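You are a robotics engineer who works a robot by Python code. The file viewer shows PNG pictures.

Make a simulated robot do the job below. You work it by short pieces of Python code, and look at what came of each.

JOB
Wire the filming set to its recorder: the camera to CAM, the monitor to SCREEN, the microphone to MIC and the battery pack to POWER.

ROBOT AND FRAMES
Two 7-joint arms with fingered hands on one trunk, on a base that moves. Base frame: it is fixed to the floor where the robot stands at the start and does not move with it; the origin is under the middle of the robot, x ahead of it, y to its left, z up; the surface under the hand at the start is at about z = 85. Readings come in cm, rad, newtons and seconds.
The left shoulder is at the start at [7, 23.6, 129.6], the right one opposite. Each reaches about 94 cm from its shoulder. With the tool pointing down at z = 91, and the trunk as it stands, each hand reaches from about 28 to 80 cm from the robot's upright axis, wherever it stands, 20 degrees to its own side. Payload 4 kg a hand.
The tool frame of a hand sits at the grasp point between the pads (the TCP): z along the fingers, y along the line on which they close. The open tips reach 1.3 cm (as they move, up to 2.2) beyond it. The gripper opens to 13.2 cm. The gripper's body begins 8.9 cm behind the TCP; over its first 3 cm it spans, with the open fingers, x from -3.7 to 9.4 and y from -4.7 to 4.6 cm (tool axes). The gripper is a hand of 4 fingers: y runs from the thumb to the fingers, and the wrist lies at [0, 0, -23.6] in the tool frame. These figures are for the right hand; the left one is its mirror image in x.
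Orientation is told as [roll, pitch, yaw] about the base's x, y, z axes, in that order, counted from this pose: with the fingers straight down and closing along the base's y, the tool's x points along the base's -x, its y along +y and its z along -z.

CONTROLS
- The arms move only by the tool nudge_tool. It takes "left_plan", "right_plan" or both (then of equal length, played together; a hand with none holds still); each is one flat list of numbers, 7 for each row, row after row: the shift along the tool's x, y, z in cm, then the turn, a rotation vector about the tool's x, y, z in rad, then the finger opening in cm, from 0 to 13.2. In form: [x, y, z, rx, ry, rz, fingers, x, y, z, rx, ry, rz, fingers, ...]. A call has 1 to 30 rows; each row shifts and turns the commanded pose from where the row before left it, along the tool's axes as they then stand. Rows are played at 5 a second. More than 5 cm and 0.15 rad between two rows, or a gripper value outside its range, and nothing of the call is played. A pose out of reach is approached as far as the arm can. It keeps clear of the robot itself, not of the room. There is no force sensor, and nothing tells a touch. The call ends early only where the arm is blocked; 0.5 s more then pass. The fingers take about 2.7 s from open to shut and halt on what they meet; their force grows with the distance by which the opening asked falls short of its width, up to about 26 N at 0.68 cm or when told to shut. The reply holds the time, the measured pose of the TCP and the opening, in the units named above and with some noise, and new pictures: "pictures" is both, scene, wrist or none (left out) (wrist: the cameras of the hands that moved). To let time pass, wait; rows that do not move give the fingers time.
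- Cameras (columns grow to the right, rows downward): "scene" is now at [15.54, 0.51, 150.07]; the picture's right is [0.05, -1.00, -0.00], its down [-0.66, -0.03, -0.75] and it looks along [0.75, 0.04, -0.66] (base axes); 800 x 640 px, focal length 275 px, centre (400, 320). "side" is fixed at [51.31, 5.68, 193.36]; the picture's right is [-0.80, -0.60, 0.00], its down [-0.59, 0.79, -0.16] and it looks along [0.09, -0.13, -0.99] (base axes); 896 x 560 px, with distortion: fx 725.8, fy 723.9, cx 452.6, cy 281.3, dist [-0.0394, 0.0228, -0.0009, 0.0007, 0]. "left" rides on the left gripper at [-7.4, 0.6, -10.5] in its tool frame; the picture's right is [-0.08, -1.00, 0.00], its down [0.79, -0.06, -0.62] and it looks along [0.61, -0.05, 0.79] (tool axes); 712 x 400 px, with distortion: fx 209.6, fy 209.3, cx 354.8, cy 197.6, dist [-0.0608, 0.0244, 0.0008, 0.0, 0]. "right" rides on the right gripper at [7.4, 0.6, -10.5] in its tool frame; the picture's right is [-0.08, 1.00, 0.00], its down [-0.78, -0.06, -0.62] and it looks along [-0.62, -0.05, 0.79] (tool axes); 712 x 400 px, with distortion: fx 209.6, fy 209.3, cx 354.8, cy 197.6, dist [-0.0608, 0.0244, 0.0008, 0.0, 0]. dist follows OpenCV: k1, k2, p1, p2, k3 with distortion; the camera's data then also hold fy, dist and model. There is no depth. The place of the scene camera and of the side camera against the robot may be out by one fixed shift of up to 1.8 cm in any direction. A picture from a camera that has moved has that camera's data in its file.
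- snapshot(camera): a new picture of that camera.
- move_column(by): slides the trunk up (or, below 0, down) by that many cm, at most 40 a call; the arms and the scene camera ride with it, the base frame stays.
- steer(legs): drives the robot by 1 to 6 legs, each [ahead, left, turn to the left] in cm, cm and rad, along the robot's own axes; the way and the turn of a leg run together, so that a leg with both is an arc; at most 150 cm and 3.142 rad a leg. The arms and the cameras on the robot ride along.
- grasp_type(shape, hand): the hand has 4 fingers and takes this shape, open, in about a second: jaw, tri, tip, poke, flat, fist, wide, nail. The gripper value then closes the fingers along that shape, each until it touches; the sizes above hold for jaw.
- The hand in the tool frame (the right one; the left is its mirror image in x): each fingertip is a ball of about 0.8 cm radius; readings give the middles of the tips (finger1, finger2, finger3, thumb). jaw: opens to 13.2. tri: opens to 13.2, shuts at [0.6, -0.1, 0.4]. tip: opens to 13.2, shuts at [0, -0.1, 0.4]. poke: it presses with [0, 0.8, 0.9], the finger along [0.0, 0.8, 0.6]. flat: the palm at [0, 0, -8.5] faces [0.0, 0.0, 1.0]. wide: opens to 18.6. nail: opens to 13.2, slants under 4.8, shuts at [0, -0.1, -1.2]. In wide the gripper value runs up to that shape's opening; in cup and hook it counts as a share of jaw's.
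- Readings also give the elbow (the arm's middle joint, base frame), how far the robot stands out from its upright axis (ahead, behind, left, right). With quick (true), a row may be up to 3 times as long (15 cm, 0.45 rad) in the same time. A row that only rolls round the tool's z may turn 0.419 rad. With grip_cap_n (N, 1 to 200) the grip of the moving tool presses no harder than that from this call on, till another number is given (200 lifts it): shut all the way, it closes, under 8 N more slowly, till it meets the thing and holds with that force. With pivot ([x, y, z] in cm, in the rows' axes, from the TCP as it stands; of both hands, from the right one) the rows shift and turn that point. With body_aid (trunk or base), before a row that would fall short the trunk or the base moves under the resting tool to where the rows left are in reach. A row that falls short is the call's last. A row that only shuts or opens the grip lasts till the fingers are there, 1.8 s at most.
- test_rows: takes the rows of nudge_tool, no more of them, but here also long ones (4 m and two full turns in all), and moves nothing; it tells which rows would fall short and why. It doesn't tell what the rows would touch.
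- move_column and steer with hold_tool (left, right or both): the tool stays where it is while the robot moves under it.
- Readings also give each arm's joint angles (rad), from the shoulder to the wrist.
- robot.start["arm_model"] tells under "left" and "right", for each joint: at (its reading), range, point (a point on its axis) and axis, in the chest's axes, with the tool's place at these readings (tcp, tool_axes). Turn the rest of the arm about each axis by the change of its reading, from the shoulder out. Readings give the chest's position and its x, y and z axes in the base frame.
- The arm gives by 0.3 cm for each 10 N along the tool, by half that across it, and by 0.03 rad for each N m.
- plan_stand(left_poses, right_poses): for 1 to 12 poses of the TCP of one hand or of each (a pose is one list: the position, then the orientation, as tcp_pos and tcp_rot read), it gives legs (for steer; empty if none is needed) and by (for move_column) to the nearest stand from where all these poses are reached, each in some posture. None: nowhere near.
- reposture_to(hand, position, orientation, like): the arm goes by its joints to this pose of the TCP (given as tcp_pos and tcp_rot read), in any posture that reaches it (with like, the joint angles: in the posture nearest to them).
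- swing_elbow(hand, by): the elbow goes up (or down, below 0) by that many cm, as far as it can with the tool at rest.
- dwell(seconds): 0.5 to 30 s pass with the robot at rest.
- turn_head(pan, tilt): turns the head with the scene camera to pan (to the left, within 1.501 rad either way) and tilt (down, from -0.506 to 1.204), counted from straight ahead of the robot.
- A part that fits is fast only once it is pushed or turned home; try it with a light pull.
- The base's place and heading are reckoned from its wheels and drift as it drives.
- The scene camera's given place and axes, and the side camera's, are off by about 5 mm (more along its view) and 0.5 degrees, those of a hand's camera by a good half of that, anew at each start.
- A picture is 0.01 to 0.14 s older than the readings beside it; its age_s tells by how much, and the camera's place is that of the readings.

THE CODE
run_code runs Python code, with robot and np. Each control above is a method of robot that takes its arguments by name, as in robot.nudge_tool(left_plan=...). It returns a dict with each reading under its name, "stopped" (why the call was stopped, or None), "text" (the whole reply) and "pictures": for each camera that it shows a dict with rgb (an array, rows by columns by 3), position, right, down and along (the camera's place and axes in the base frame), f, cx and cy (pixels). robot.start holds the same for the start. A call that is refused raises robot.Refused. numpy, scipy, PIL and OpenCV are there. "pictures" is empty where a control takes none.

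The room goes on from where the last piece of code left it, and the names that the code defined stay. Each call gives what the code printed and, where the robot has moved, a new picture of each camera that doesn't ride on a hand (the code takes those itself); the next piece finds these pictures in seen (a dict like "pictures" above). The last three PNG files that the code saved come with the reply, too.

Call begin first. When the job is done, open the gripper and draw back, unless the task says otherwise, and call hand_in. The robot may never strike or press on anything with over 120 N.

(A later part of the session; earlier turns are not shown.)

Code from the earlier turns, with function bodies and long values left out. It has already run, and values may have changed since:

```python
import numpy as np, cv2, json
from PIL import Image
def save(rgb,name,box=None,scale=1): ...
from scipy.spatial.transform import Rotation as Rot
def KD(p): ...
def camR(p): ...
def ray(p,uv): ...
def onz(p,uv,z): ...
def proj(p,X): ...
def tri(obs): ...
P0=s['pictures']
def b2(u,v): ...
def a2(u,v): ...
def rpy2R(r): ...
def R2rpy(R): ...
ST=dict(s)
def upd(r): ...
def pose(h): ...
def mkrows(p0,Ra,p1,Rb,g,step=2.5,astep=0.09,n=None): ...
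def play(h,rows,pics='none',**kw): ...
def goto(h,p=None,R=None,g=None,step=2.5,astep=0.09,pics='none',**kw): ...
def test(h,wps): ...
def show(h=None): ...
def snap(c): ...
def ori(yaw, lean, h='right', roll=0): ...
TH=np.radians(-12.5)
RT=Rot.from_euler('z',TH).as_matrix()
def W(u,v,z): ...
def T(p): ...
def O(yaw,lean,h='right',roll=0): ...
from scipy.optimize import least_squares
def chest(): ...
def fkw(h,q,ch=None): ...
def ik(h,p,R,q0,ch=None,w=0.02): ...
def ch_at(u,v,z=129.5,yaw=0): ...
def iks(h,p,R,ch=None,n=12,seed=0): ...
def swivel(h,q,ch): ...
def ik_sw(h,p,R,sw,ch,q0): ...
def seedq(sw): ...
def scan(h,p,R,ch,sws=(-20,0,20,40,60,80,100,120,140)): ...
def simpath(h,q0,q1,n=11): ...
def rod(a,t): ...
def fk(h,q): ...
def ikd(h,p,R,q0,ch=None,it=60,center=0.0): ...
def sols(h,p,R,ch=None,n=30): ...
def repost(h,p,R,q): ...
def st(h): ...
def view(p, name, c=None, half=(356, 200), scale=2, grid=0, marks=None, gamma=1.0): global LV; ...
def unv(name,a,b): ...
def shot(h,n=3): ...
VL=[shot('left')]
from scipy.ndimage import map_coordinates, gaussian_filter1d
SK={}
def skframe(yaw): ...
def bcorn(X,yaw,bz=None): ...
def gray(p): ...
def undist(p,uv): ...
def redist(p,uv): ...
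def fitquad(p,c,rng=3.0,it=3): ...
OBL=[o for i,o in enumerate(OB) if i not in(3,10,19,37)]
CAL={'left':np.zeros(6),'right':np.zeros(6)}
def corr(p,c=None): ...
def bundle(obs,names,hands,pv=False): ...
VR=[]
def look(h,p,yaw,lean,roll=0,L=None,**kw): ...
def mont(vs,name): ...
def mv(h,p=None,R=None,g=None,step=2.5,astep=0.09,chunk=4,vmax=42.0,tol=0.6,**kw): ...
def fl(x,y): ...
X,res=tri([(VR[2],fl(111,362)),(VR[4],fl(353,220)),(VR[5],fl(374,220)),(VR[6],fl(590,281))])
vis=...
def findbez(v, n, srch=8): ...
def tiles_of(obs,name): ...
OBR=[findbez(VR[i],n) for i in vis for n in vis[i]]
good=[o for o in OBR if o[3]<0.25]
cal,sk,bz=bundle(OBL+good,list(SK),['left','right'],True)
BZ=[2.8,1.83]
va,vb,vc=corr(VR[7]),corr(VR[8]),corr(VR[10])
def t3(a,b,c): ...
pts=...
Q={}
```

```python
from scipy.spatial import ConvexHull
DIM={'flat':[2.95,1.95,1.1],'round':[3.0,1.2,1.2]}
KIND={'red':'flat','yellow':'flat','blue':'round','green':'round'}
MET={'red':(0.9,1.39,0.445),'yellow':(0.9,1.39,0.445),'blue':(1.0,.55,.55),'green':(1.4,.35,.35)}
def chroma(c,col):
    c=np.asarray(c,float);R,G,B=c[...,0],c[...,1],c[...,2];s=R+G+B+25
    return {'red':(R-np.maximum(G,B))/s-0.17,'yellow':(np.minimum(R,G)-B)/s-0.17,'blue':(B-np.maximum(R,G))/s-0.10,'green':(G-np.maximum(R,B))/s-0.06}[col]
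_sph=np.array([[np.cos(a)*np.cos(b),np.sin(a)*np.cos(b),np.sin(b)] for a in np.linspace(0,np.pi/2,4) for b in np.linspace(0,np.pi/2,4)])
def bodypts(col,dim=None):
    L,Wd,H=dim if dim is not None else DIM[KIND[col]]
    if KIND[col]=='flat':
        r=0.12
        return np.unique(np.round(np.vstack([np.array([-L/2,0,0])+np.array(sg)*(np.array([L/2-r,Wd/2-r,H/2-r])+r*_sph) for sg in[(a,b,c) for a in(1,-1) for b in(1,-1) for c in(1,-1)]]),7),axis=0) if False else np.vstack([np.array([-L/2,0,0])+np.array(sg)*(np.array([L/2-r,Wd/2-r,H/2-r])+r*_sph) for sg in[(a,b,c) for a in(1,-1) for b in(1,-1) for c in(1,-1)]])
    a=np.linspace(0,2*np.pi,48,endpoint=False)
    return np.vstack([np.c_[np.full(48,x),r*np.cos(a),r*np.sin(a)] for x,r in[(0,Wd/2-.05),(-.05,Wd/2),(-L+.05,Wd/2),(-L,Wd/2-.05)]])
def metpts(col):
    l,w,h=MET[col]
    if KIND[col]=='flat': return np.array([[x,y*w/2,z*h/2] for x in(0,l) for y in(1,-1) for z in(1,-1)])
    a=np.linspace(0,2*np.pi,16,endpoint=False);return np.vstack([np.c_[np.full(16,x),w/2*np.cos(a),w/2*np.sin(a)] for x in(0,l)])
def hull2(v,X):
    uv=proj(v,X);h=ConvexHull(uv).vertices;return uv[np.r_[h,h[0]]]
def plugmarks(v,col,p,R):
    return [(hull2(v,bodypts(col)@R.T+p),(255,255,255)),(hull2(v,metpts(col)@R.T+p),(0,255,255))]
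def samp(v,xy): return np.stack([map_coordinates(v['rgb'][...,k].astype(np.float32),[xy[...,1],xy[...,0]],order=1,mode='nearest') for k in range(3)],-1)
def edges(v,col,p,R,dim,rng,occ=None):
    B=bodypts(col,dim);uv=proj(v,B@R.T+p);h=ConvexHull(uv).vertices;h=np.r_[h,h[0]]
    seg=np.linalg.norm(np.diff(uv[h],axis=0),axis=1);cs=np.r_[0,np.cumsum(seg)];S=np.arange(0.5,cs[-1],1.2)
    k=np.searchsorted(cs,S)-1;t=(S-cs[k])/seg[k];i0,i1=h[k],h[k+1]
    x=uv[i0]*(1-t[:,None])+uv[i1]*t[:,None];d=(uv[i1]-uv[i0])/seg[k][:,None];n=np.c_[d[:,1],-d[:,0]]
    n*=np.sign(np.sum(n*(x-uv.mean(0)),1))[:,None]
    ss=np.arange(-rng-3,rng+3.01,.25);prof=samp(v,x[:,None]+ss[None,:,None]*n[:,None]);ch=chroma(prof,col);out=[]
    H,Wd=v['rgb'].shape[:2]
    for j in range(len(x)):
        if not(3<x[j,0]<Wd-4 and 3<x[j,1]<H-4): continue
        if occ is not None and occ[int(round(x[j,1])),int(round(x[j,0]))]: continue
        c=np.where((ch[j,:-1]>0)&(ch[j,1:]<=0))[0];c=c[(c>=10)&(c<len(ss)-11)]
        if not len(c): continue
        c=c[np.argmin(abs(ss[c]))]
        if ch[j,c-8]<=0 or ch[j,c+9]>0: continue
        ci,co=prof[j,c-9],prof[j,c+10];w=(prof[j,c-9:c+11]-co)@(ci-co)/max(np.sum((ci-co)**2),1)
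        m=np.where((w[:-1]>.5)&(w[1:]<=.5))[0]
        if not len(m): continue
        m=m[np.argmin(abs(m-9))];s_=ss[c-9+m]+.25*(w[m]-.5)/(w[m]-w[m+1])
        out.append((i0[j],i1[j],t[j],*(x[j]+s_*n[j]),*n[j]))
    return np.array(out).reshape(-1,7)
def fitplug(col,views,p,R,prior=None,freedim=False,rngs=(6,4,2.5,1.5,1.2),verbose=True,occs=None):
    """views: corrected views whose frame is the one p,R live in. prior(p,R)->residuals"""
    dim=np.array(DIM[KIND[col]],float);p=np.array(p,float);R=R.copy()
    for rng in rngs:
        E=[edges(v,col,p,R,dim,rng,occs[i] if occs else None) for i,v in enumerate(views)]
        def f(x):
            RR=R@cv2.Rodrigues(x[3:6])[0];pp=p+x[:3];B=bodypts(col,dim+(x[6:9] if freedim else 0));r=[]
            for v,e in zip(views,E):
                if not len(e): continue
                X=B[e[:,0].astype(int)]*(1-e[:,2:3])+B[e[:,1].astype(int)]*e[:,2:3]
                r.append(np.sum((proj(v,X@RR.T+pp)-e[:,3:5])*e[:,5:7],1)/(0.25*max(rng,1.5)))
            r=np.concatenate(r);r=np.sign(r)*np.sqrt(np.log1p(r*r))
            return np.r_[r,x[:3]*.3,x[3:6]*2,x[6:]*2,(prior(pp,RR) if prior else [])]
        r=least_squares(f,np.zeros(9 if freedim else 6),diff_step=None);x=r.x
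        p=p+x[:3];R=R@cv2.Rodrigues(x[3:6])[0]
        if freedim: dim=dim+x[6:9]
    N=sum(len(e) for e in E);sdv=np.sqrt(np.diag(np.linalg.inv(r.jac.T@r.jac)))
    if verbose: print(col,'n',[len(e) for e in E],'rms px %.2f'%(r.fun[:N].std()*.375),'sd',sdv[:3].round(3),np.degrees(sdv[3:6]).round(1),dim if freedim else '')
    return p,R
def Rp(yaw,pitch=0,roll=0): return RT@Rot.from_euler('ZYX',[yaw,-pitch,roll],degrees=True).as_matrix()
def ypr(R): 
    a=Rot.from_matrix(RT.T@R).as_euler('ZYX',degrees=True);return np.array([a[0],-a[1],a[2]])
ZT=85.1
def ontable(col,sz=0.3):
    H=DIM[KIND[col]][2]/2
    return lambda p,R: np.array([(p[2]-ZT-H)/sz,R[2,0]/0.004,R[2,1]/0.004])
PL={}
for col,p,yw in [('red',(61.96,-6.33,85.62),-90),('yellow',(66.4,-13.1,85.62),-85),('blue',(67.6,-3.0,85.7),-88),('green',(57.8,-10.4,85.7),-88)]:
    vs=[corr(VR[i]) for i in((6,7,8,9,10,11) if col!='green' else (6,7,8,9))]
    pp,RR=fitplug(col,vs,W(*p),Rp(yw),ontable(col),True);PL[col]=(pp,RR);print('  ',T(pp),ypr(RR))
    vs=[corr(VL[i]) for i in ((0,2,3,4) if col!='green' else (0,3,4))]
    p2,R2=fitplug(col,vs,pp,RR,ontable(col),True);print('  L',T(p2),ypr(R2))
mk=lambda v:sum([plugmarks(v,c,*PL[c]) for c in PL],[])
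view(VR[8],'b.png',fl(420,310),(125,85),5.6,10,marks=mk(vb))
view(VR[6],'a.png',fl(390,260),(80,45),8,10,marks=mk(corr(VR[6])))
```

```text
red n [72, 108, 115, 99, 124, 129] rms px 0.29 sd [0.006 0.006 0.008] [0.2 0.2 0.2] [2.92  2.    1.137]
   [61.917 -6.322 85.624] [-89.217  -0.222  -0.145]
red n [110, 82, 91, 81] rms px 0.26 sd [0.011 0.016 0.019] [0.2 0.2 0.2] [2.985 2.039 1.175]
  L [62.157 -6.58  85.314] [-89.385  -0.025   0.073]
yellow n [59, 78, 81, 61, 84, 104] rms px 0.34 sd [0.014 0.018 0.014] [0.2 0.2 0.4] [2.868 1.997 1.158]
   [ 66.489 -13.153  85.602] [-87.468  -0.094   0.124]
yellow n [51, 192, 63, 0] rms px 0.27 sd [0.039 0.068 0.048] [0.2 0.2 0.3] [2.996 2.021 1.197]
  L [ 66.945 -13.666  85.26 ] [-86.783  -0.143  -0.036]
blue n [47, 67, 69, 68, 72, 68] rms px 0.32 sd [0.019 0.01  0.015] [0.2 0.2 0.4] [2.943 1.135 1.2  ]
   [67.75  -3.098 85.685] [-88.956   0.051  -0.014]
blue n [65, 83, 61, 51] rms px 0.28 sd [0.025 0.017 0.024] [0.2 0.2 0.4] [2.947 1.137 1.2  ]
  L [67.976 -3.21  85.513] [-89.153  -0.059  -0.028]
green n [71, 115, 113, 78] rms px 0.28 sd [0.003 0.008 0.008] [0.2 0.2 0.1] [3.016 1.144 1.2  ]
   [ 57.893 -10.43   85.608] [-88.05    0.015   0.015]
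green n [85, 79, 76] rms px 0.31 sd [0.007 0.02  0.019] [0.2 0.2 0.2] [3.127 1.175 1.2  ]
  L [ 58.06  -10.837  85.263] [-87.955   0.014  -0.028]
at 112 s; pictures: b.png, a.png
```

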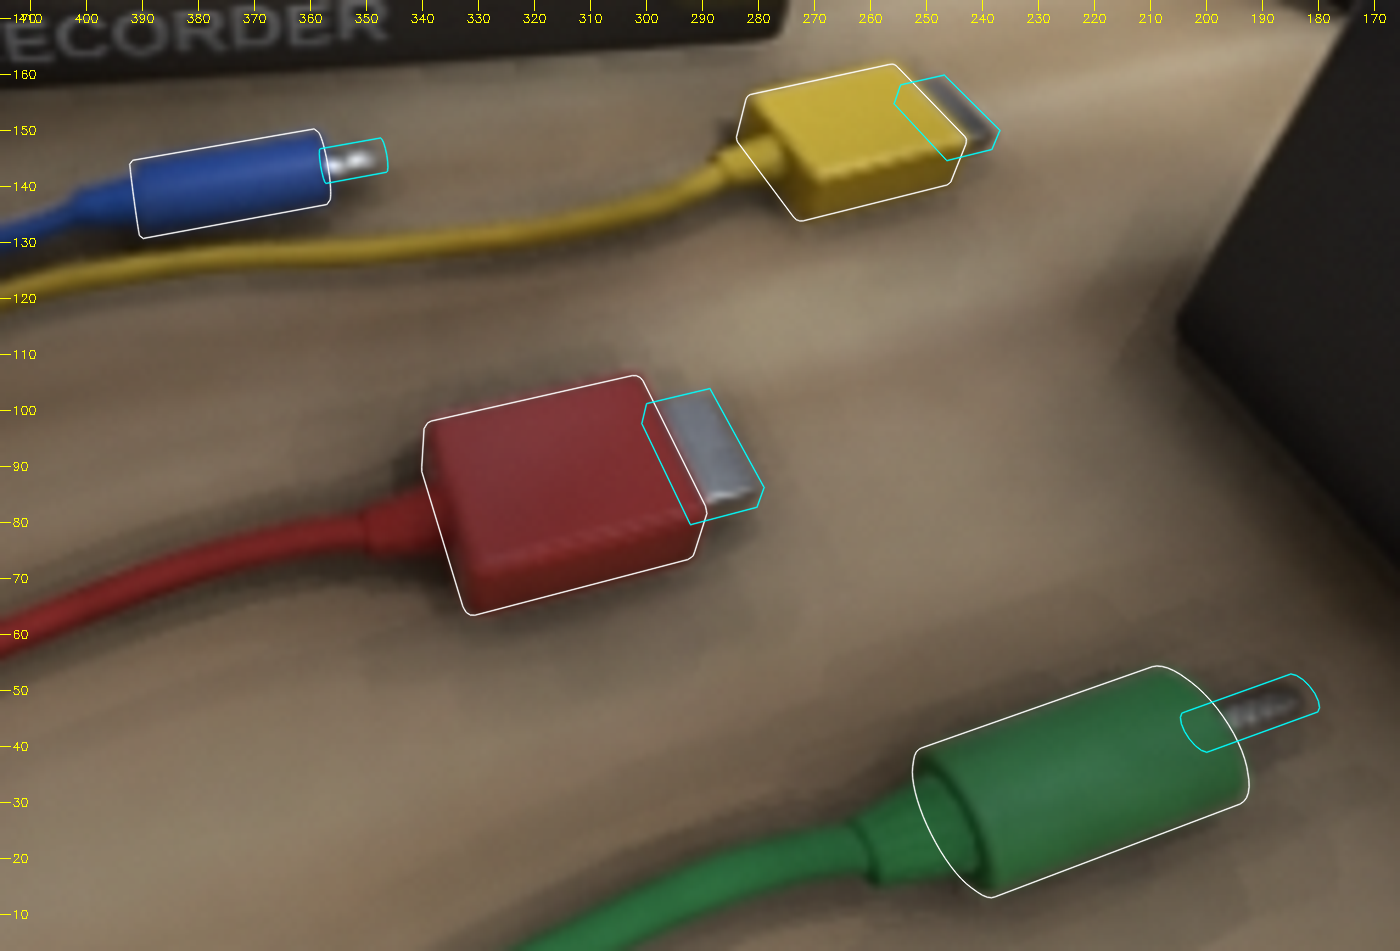

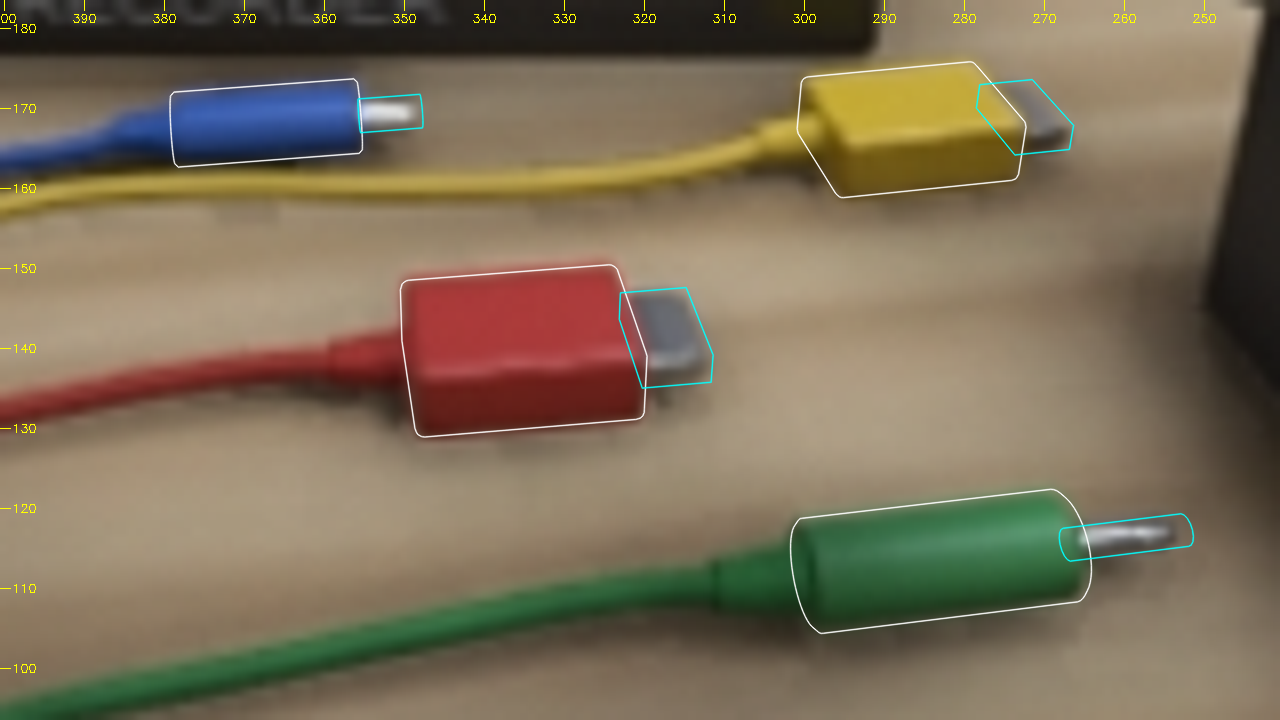

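```python
DIM={'flat':[2.95,2.0,1.14],'round':[3.0,1.14,1.14]};ZT=85.05
MET={'red':(0.85,1.39,0.445),'yellow':(0.85,1.39,0.445),'blue':(0.95,.55,.55),'green':(1.35,.35,.35)}
def mkbox(X,yaw,x0,x1,y0,y1,z0,z1):
    R=Rot.from_euler('z',yaw).as_matrix();c=np.array([X[0],X[1],0])+R@np.array([(x0+x1)/2,(y0+y1)/2,(z0+z1)/2]);return c,R,np.array([x1-x0,y1-y0,z1-z0])/2
def boxes():
    B={}
    Xr=(SK['POWER'][0]+SK['MIC'][0])/2
    B['rec']=mkbox(Xr,SK['MIC'][1],0,8,-11.3,11.3,ZT,92.5)
    B['bat']=mkbox(*SK['BAT'],0,8,-4.2,4.2,ZT,94.2)
    B['camera']=mkbox(*SK['CAMERA'],0,8,-5.7,5.7,ZT,95.2)
    B['handle']=mkbox(*SK['CAMERA'],3.2,4.8,-4,5,95,98.6)
    B['lens']=mkbox(*SK['CAMERA'],0.5,7.5,5.7,11.5,87,94)
    B['monbase']=mkbox(*SK['MON'],0,8,-5.8,5.8,ZT,92.5)
    B['screen']=mkbox(*SK['MON'],4.4,6.4,-9.2,9.2,94.3,105.8)
    B['micbase']=mkbox(*SK['MICD'],0,8,-4.3,4.3,ZT,92.5)
    B['michead']=mkbox(*SK['MICD'],1.2,6.4,-2.2,2.2,96,105.8)
    B['micstem']=mkbox(*SK['MICD'],3.5,4.5,-.5,.5,92,97)
    B['table']=mkbox([0,0],TH,51.6,84.5,-130,51,ZT-3,ZT)
    B['rail']=mkbox([0,0],TH,83.5,85.5,-37,51,ZT,ZT+4)
    B['wallL']=mkbox([0,0],TH,-100,100,51.3,80,0,250)
    B['wallB']=mkbox([0,0],TH,85,120,-200,80,0,250)
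    return B
def boxmarks(v,names=None):
    m=[]
    for n,(c,R,e) in boxes().items():
        if n.startswith('wall') or (names and n not in names): continue
        for ax in range(3):
            o=[i for i in range(3) if i!=ax]
            for a in(1,-1):
                for b in(1,-1):
                    P=np.zeros((12,3));P[:,ax]=np.linspace(-1,1,12);P[:,o[0]]=a;P[:,o[1]]=b;X=(P*e)@R.T+c
                    d=(X-v['position']);ok=(d@camR(v)[:,2])>0.42*np.linalg.norm(d,axis=1)
                    if ok.sum()>1: m.append((proj(v,X[ok]),(0,255,0)))
    return m
def handspheres(h,w,shape='tip'):
    S=[];y=w/2+.8
    def cap(a,b,ra,rb,name,n=4):
        for t in np.linspace(0,1,n): S.append((name,np.array(a)*(1-t)+np.array(b)*t,ra*(1-t)+rb*t))
    def fing(x,sg,y,name):
        tip=(x,sg*y,.4);dip=(x,sg*(1.25+.93*y),-2.1);pip=(x,sg*(3.6+.45*y),-5.1+max(0,y-3)*.15);mcp=(x,sg*2.9,-9.5)
        cap(tip,dip,.8,1.0,name+'tip');cap(dip,pip,1.0,1.15,name);cap(pip,mcp,1.15,1.3,name,5)
    fing(0,1,y,'f2');fing(0,-1,y+.1,'th')
    for x,nm in((2.3,'f1'),(-2.3,'f3')):
        if shape=='tip': cap((x,10.3,-1.15),(x,2.9,-9.5),.85,1.25,nm,11)
        else: fing(x,1,y,nm)
    for x in(-1.7,1.7):
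        for yy in(-2.5,0,2.5):
            for z in(-10.7,-13): S.append(('palm',np.array([x,yy,z]),2.2))
    cap((4,.6,-12),(7.4,.6,-11.5),1.2,1.2,'cam');S.append(('cam',np.array([8,.6,-10.8]),2.1));S.append(('block',np.array([-5,0,-14.5]),2.0))
    cap((0,0,-16),(0,0,-23.6),3.8,4.8,'wrist')
    P=np.array([s_[1] for s_ in S]);P[:,0]*=(1 if h=='right' else -1)
    return [s_[0] for s_ in S],P,np.array([s_[2] for s_ in S])
def armspheres(h,q):
    _,_,P,_=fkw(h,q);X=[];r=[];N=[]
    for a,b,ra,rb,nm in[(P[5],P[4],4.8,4.8,'j5'),(P[4],P[3],4.8,6.5,'forearm'),(P[3],P[1],7.4,7,'upper')]:
        for t in np.linspace(0,1,8): X.append(a*(1-t)+b*t);r.append(ra*(1-t)+rb*t);N.append(nm)
    return N,np.array(X),np.array(r)
def clear(h,p,R,w,shape='tip',q=None,skip=()):
    N,P,r=handspheres(h,w,shape);X=P@R.T+p
    if q is not None:
        N2,X2,r2=armspheres(h,q);N=N+N2;X=np.vstack([X,X2]);r=np.r_[r,r2]
    out={}
    for n,(c,Rb,e) in boxes().items():
        d=np.abs((X-c)@Rb)-e;dist=np.linalg.norm(np.maximum(d,0),axis=1)+np.minimum(d.max(1),0)-r
        for nm,x in zip(N,dist):
            if (nm,n) not in out or x<out[nm,n]: out[nm,n]=x
    return out
def clearpath(h,wps,w,shape='tip',lim=1.5,start=None):
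    p0,Ra=start or pose(h);q=np.array(ST[h+'_joint angles']);best={};mm=9
    for k,(p,R) in enumerate(wps):
        rv=Rot.from_matrix(Ra.T@R).as_rotvec();n=max(1,int(max(np.linalg.norm(p-p0)/1.0,np.linalg.norm(rv)/.06)))
        for t in np.linspace(0,1,n+1)[1:]:
            pp=p0+(p-p0)*t;RR=Ra@Rot.from_rotvec(rv*t).as_matrix();q,e,m=ikd(h,pp,RR,q);mm=min(mm,m)
            for key,x in clear(h,pp,RR,w,shape,q).items():
                if x<lim+(2 if key[0] in('forearm','upper','j5') else 0) and(key not in best or x<best[key][0]): best[key]=(round(float(x),2),round(float(k+t),2))
        p0,Ra=p,R
    print('clear',h,sorted(best.items(),key=lambda x:x[1][0]),'jmargin %.2f'%mm)
view(VR[6],'a.png',marks=boxmarks(corr(VR[6])))
view(VR[9],'b.png',marks=boxmarks(corr(VR[9])))
view(VR[4],'c.png',marks=boxmarks(corr(VR[4])))
```

```text
at 112 s; pictures: a.png, b.png, c.png
```

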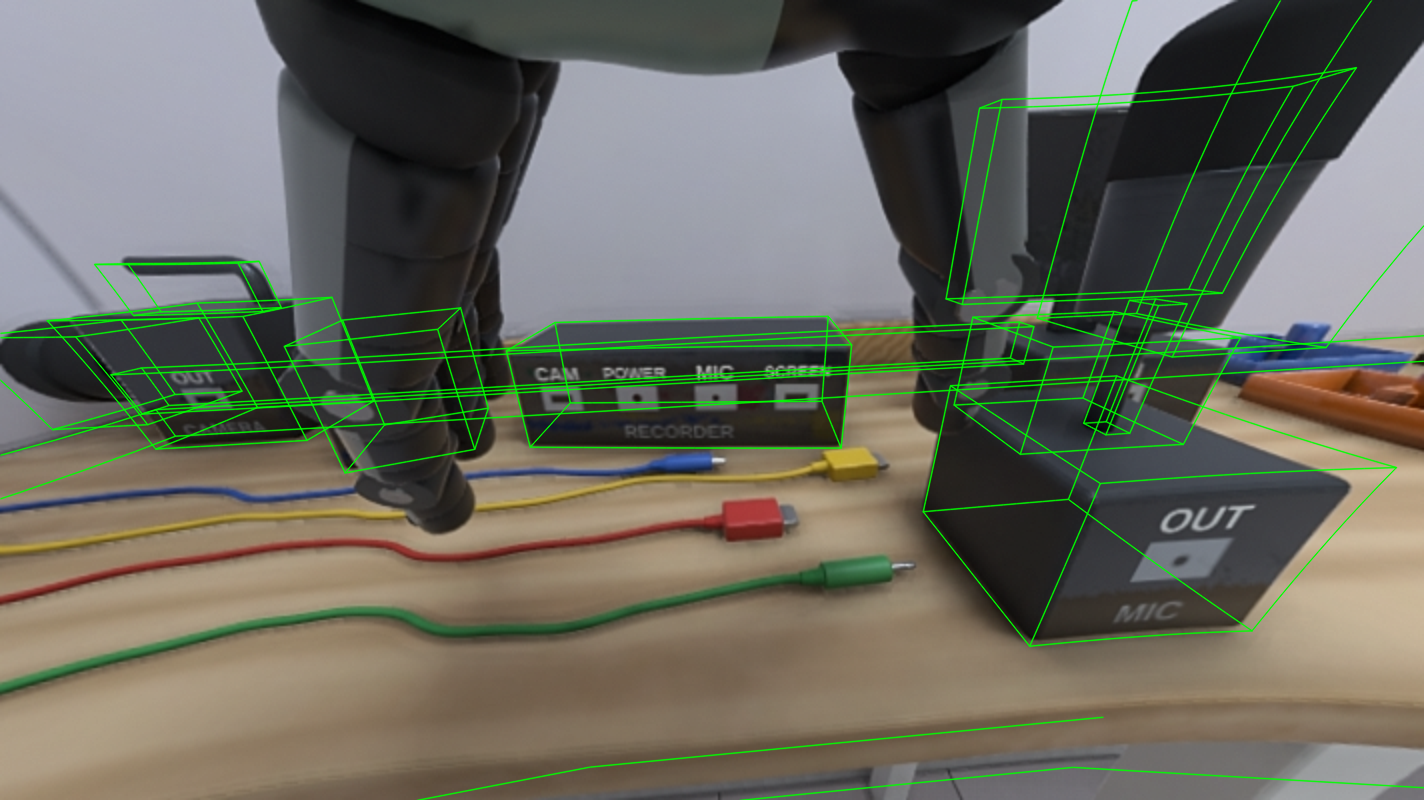

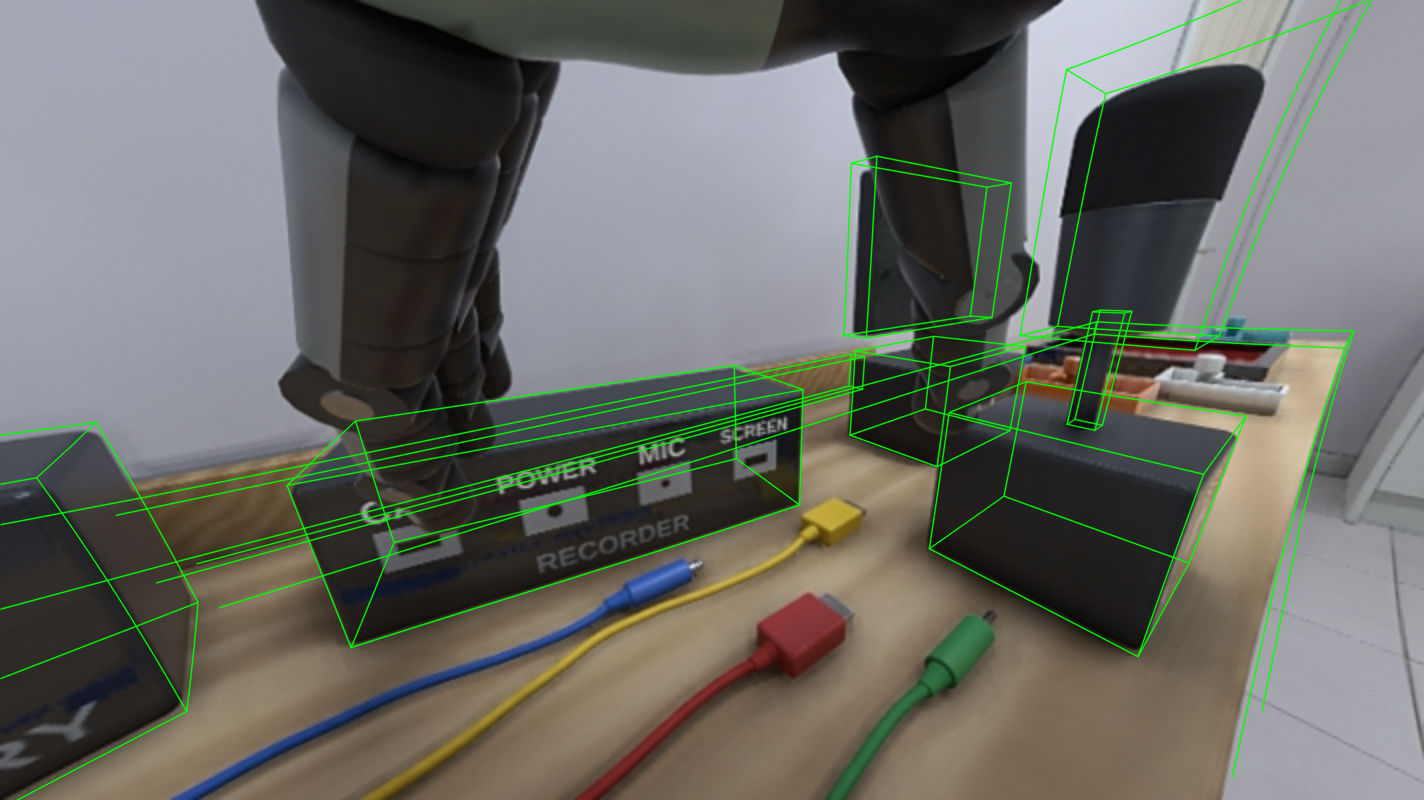

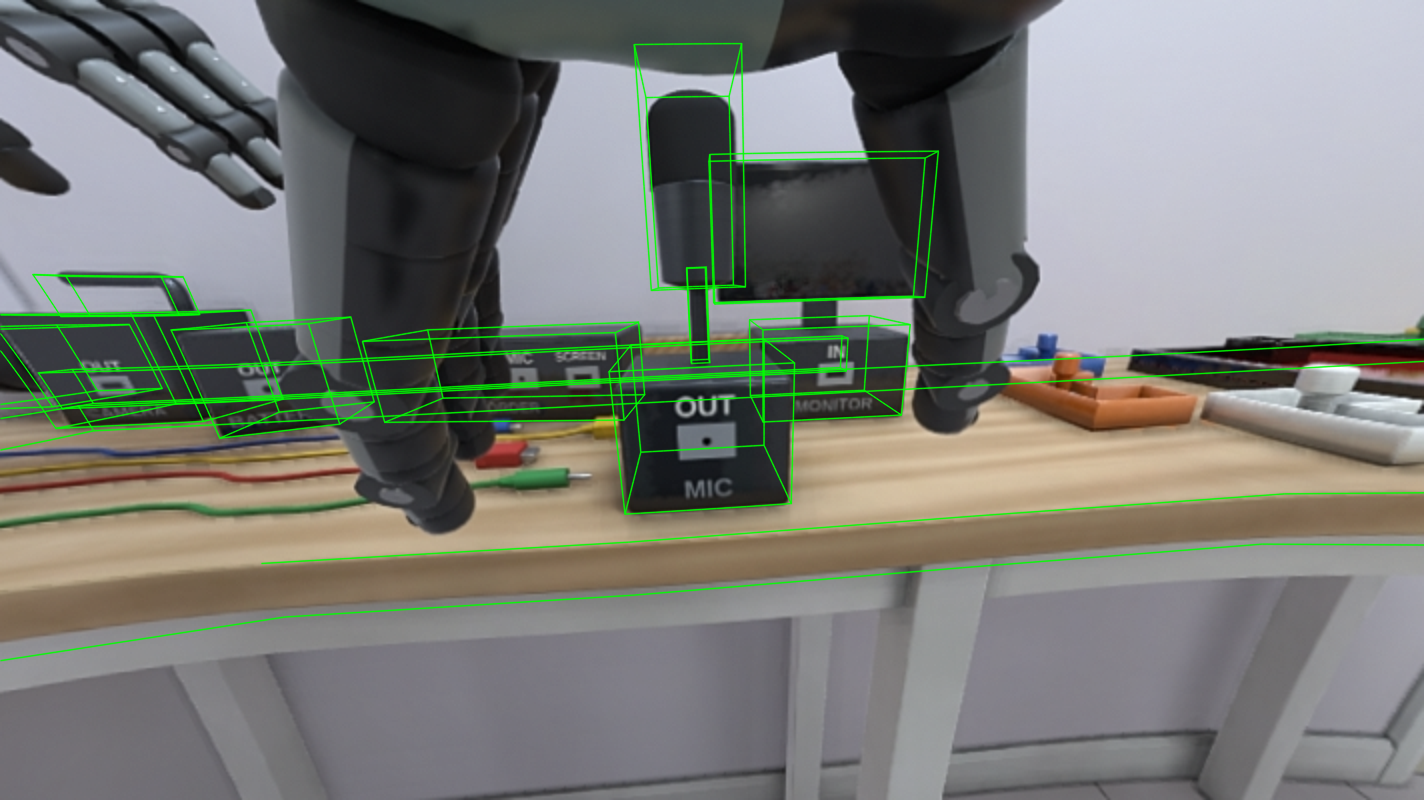

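```python
upd(robot.grasp_type(shape='tip',hand='right'));goto('right',g=0.4);upd(robot.dwell(seconds=2))
print(ST['right_fingertips'],ST['right_width'])
def tipat(X,R): return np.array(X)-R@np.array([0,0,.4])
def circ(v,X,r):
    d=X-v['position'];d/=np.linalg.norm(d);a=np.cross(d,[0,0,1.]);a/=np.linalg.norm(a);b=np.cross(d,a);t=np.linspace(0,2*np.pi,25)
    return proj(v,X+r*(np.outer(np.cos(t),a)+np.outer(np.sin(t),b)))
v=shot('right',2);vv=corr(v)
N,P,r=handspheres('right',ST['right_width'])
view(v,'a.png',(400,230),(230,130),3,20,marks=[(circ(vv,v['tR']@x+v['tp'],rr),(0,255,0)) for n,x,rr in zip(N,P,r) if n[0] in'ft']+[(circ(vv,v['tR']@np.array(x)+v['tp'],.8),(255,0,0)) for x in ST['right_fingertips']])
Ra=O(5,18,'right',4);Rb=O(-3,15,'right',4)
wp=[(tipat(W(66,-9,94),Ra),Ra),(tipat(W(68.35,-11.3,89),Ra),Ra),(tipat(W(68.35,-11.3,86.1),Ra),Ra),(tipat(W(65.3,-11.3,86.1),Rb),Rb),(tipat(W(66.3,-11.3,90),Rb),Rb)]
clearpath('right',wp,0.4);print(test('right',wp))
for p,R in wp[2:4]:
    print([T(p+R@np.array(x)).round(1) for x in ST['right_fingertips']])
```

```text
[[2.28, 10.16, -1.25], [-0.04, 1.09, 0.44], [-2.28, 10.07, -0.97], [-0.01, -1.22, 0.31]] 0.38
clear right [(('j5', 'michead'), (-1.17, 3.0)), (('wrist', 'michead'), (-0.95, 3.0)), (('forearm', 'michead'), (-0.57, 4.0)), (('palm', 'michead'), (-0.32, 3.67)), (('thtip', 'rec'), (0.07, 2.0)), (('th', 'micbase'), (0.08, 4.0)), (('thtip', 'table'), (0.17, 3.0)), (('f2tip', 'table'), (0.32, 4.0)), (('f2tip', 'rec'), (0.48, 3.0)), (('cam', 'micbase'), (0.67, 3.0)), (('f3', 'rec'), (0.72, 2.0)), (('th', 'rec'), (1.18, 2.0)), (('f2', 'rec'), (1.25, 3.0)), (('palm', 'micbase'), (1.36, 3.33)), (('th', 'michead'), (1.48, 4.0))] jmargin 0.29
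every row is in reach
right fingertips at the last pose, as now bent (base frame): [[62.4, -15.0, 91.6], [62.6, -24.4, 90.0], [66.7, -16.4, 92.6], [61.9, -26.6, 90.0]]
[array([64.8, -1.5, 87.7]), array([ 68.3, -10.2,  86.2]), array([69.2, -1.3, 88.8]), array([ 68.4, -12.5,  86.1])]
[array([63.2, -1.1, 87.8]), array([ 65.4, -10.2,  86.1]), array([67.7, -1.5, 88.7]), array([ 65.2, -12.5,  86.1])]
at 120 s; pictures: scene, side, a.png
```

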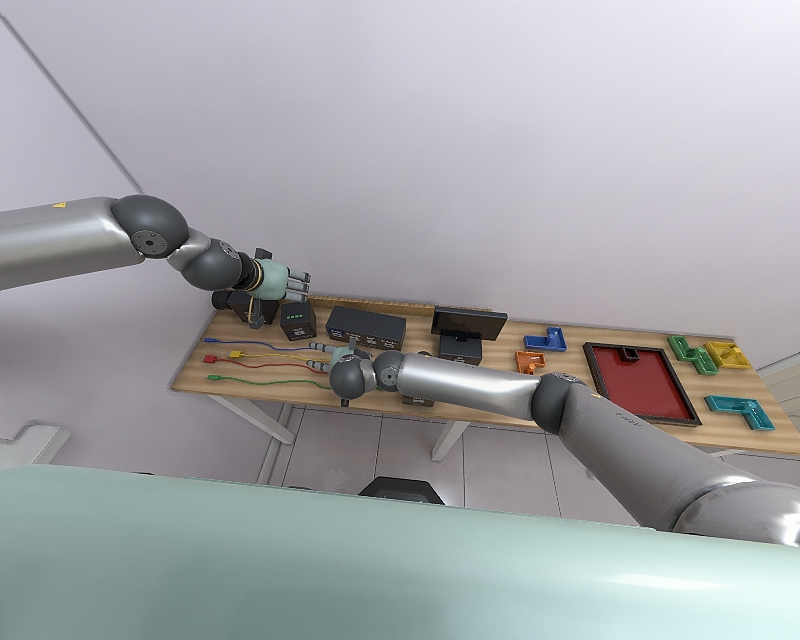

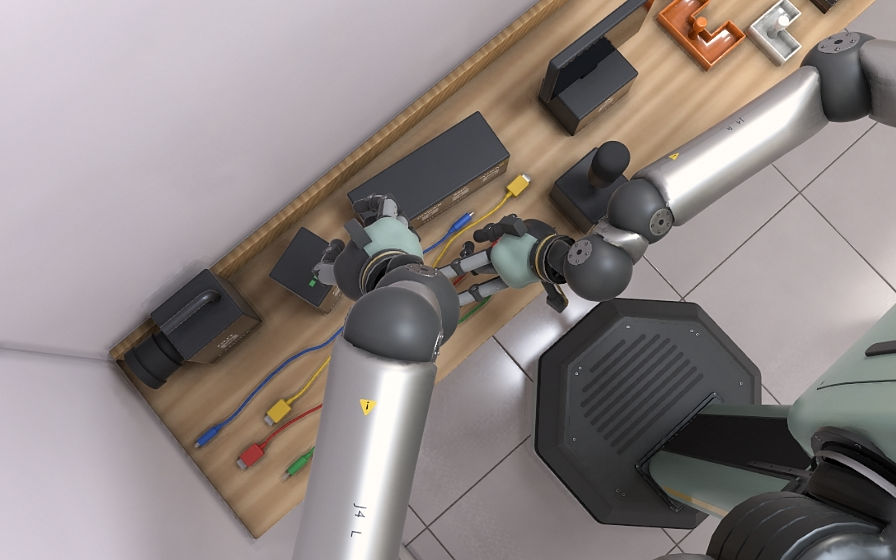

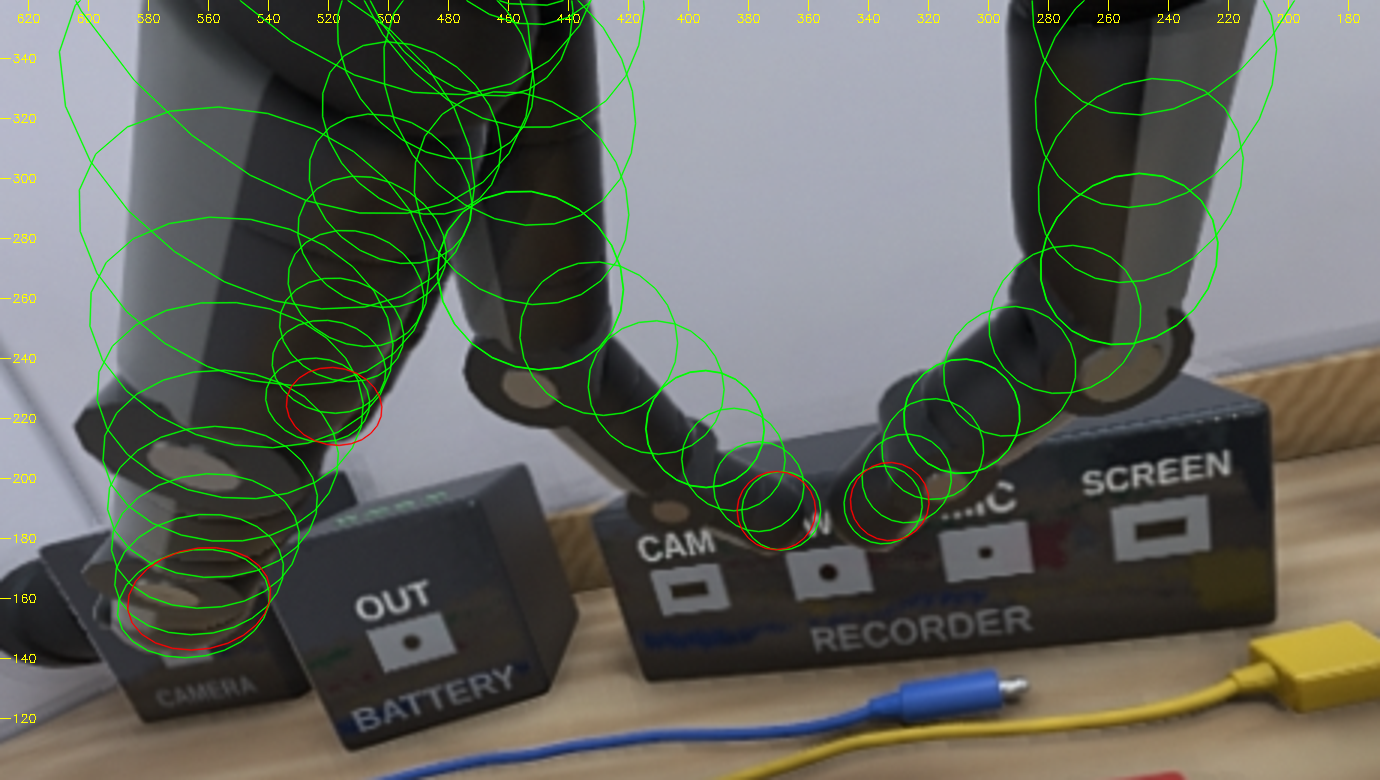

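```python
def toolview(v):
    # the same picture, with the camera's pose in the (nominal) tool frame
    sg=1 if v['h']=='right' else -1
    return corr(dict(v,position=CT[v['h']][0],right=CT[v['h']][1][:,0],down=CT[v['h']][1][:,1],along=CT[v['h']][1][:,2],corr=False))
CT={}
for h,L in(('left',VL),('right',VR)):
    CT[h]=(np.mean([v_['tR'].T@(v_['position']-v_['tp']) for v_ in L],0),Rot.from_matrix([v_['tR'].T@camR(v_) for v_ in L]).mean().as_matrix());print(CT[h])
tv=toolview(v)
for nm,uv in[('fDIP',(405,189)),('fPIP',(452,230)),('tDIP',(314,198)),('tPIP',(258,234))]:
    d=ray(tv,uv)[0];o=tv['position'];print(nm,o+d*(0.9-o[0])/d[0])
def handspheres(h,w,shape='tip'):
    S=[];y=w/2+.85
    def cap(a,b,ra,rb,name,n=4):
        for t in np.linspace(0,1,n): S.append((name,np.array(a)*(1-t)+np.array(b)*t,ra*(1-t)+rb*t))
    def fing(x,sg,y,name):
        tip=(x,sg*y,.4);dip=(x,sg*np.interp(y,[1,2,7.5],[2.7,3.4,7.2]),np.interp(y,[1,2,7.5],[-.8,-1.1,-1.6]));pip=(x,sg*np.interp(y,[1,2,7.5],[4.3,4.7,6.3]),-3.9);mcp=(x,sg*2.9,-9.5)
        cap(tip,dip,.8,.92,name+'tip');cap(dip,pip,.92,1.1,name);cap(pip,mcp,1.1,1.25,name,5)
    fing(0,1,y,'f2');fing(0,-1,y+.1,'th')
    for x,nm in((2.3,'f1'),(-2.3,'f3')):
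        if shape=='tip': cap((x,10.2,-1.15),(x,2.9,-9.5),.82,1.15,nm,11)
        else: fing(x,1,y,nm)
    for x in(-1.7,1.7):
        for yy in(-2.5,0,2.5):
            for z in(-10.7,-13): S.append(('palm',np.array([x,yy,z]),2.2))
    cap((4,.6,-12),(7.4,.6,-11.5),1.2,1.2,'cam');S.append(('cam',np.array([8,.6,-10.8]),2.1));S.append(('block',np.array([-5,0,-14.5]),2.0))
    cap((0,0,-16),(0,0,-23.6),3.8,4.8,'wrist')
    P=np.array([s_[1] for s_ in S]);P[:,0]*=(1 if h=='right' else -1)
    return [s_[0] for s_ in S],P,np.array([s_[2] for s_ in S])
wp=[(W(47,0,95),O(0,40)),(W(47,-18,95),O(0,40)),(W(50,-42,97),O(0,40))]
clearpath('right',wp,0.4);print(test('right',wp))
Ra=O(6,18,'left',-10);Rb=O(-2,15,'left',-10)
wpl=[(tipat(W(64,2,100),Ra),Ra),(tipat(W(67,-10,95),Ra),Ra),(tipat(W(68.3,-11.3,89),Ra),Ra),(tipat(W(68.3,-11.3,86.25),Ra),Ra),(tipat(W(65.3,-11.3,86.25),Rb),Rb),(tipat(W(66.3,-11.3,90),Rb),Rb)]
clearpath('left',wpl,0.4)
```

```text
(array([ -7.425,   0.537, -10.425]), array([[-0.077,  0.786,  0.614],
       [-0.997, -0.061, -0.047],
       [ 0.   , -0.616,  0.788]]))
(array([  7.496,   0.61 , -10.586]), array([[-0.078, -0.785, -0.615],
       [ 0.997, -0.061, -0.048],
       [ 0.   , -0.617,  0.787]]))
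fDIP [ 0.9    2.878 -0.906]
fPIP [ 0.9    4.285 -3.972]
tDIP [ 0.9   -1.969 -1.251]
tPIP [ 0.9   -4.142 -3.681]
clear right [] jmargin 0.00
every row is in reach
right fingertips at the last pose, as now bent (base frame): [[39.4, -41.3, 96.4], [40.2, -50.9, 96.6], [42.9, -42.3, 99.2], [39.6, -53.0, 96.8]]
clear left [(('f1', 'micbase'), (-1.41, 5.0)), (('f3', 'screen'), (-0.16, 2.83)), (('f2tip', 'rec'), (0.1, 4.0)), (('thtip', 'table'), (0.2, 4.0)), (('f2', 'micbase'), (0.54, 5.0)), (('thtip', 'rec'), (0.57, 3.0)), (('f2tip', 'table'), (0.58, 4.0)), (('f1', 'michead'), (0.63, 5.67)), (('th', 'table'), (0.96, 4.0)), (('f2', 'rec'), (1.0, 2.83)), (('cam', 'micbase'), (1.21, 4.0)), (('th', 'rec'), (1.25, 3.0))] jmargin 0.28
at 120 s; pictures: scene, side
```

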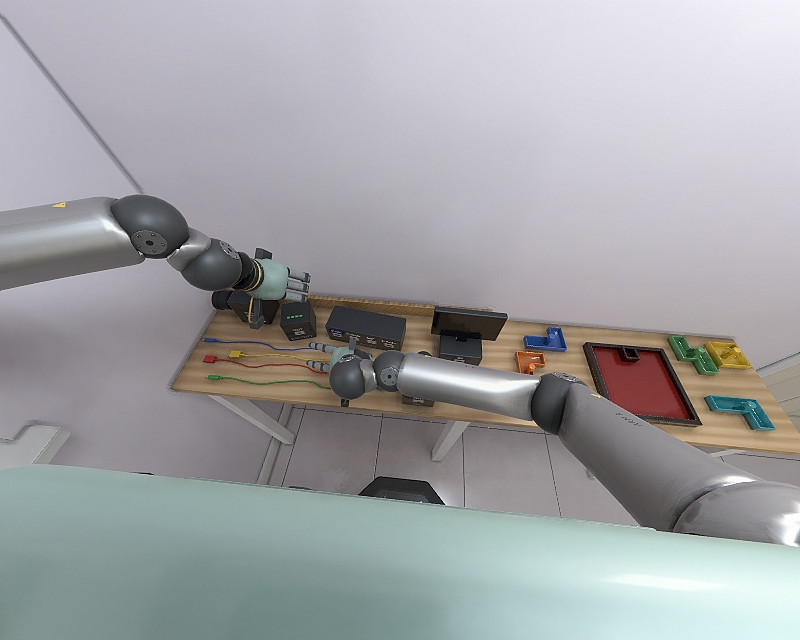

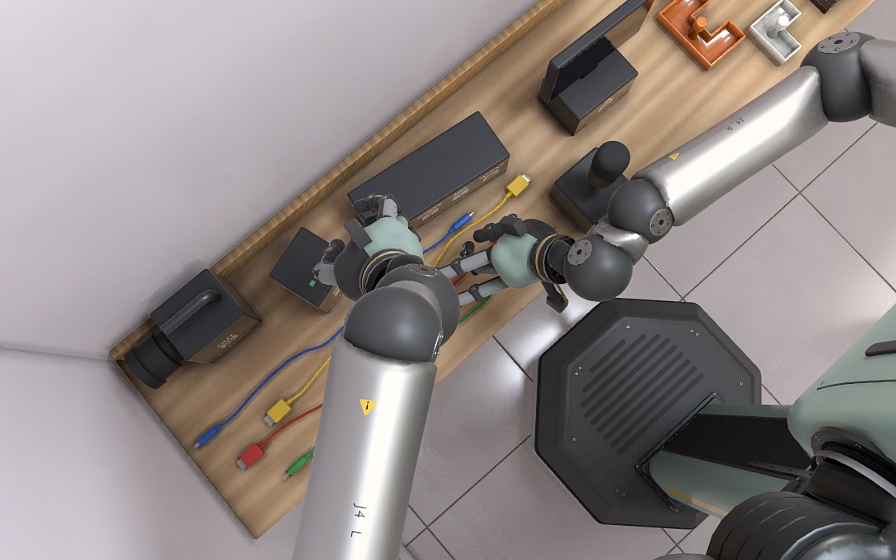

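```python
for p,R in wp: mv('right',p,R)
st('right')
def ortho(v,name=None,u=(48,80),vv=(-40,54),z=85.35,sc=15,marks=None):
    U,V=np.meshgrid(np.arange(u[1],u[0],-1/sc),np.arange(vv[1],vv[0],-1/sc),indexing='ij')
    X=np.stack([U,V,np.full(U.shape,z)],-1).reshape(-1,3)@RT.T
    Xc=(X-v['position'])@camR(v);x=Xc[:,0]/Xc[:,2];y=Xc[:,1]/Xc[:,2];K,D=KD(v);r2=x*x+y*y;k=1+D[0]*r2+D[1]*r2*r2
    px=K[0,0]*(x*k+2*D[2]*x*y+D[3]*(r2+2*x*x))+K[0,2];py=K[1,1]*(y*k+D[2]*(r2+2*y*y)+2*D[3]*x*y)+K[1,2]
    px[Xc[:,2]<1]=-10
    im=cv2.remap(v['rgb'],px.reshape(U.shape).astype(np.float32),py.reshape(U.shape).astype(np.float32),cv2.INTER_CUBIC)
    ov=im.copy()
    for a in range(int(np.ceil(u[0]/5))*5,int(u[1]),5):
        b=int((u[1]-a)*sc);cv2.line(ov,(0,b),(im.shape[1],b),(255,255,255),1);cv2.putText(im,str(a),(2,b-2),0,.45,(0,255,255),1);cv2.putText(ov,str(a),(2,b-2),0,.45,(0,255,255),1)
    for a in range(int(np.ceil(vv[0]/5))*5,int(vv[1]),5):
        b=int((vv[1]-a)*sc);cv2.line(ov,(b,0),(b,im.shape[0]),(255,255,255),1);cv2.putText(im,str(a),(b+2,12),0,.45,(0,255,255),1);cv2.putText(ov,str(a),(b+2,12),0,.45,(0,255,255),1)
    im=(0.75*im+0.25*ov).astype(np.uint8)
    for X,r,col in (marks or []):
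        t=T(X);cv2.circle(im,(int((vv[1]-t[1])*sc),int((u[1]-t[0])*sc)),int(r*sc),col,1,cv2.LINE_AA)
    if name: Image.fromarray(im).save(name)
    return im
# side camera: shift to agree with the hand cameras
sdv=dict(P0['side'],corr=True)
obsS=[(PL[c][0]+PL[c][1]@np.array([-1.5,0,.3]),b2(*x)) for c,x in[('blue',(818,487)),('yellow',(942,407)),('red',(910,518)),('green',(995,527))]]
bx=boxes()
def bc(n,a,b,c): C,R,e=bx[n];return C+R@(e*np.array([a,b,c]))
obsS+=[(bc('rec',-1,1,-1),b2(643,549)),(bc('rec',-1,1,1),b2(632,527)),(bc('rec',-1,-1,1),b2(922,343)),(bc('rec',1,1,1),b2(567,429)),(bc('rec',1,-1,1),b2(854,245)),(bc('bat',-1,1,-1),b2(522,690)),(bc('bat',-1,-1,-1),b2(592,588)),(bc('camera',-1,-1,-1),b2(377,708)),(bc('monbase',-1,1,-1),b2(1060,297))]
def f(c): return np.r_[(proj(corr(dict(sdv,corr=False),c),[o[0] for o in obsS])-np.array([o[1] for o in obsS])+0.27).ravel(),c[:3]/1.0,c[3:]/0.008]
r=least_squares(f,np.zeros(6),loss='soft_l1');CAL['side']=r.x;print(r.x,r.fun[:-6].reshape(-1,2).round(1).tolist())
def side(): return corr(dict(snap('side'),h='side'))
mk=[(PL[c][0],.2,(255,0,255)) for c in PL]
a=ortho(corr(dict(P0['side'],h='side')),None,marks=mk);b=ortho(corr(VR[8]),None,marks=mk)
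save(np.vstack([a,b]),'a.png')
```

```text
right uvz [ 49.83 -42.21  96.98] yaw -0.1 lean 39.8 roll 0.3 w 0.38 elbow [ 52. -58. 135.] q [1.414, 0.581, -2.569, 2.456, -1.374, -1.562, 2.164] chest [ 16.2 -16.8 141.8]
[-0.02   0.01   1.374 -0.     0.003  0.003] [[-0.9, -0.2], [-1.5, 0.4], [-0.9, 0.7], [-1.0, -0.9], [-0.3, 1.0], [-0.3, 0.5], [1.3, -0.9], [-1.1, -1.0], [1.0, -0.6], [0.7, 0.9], [0.6, 0.6], [5.8, -3.9], [0.9, 0.5]]
at 127 s; pictures: scene, side, a.png
```

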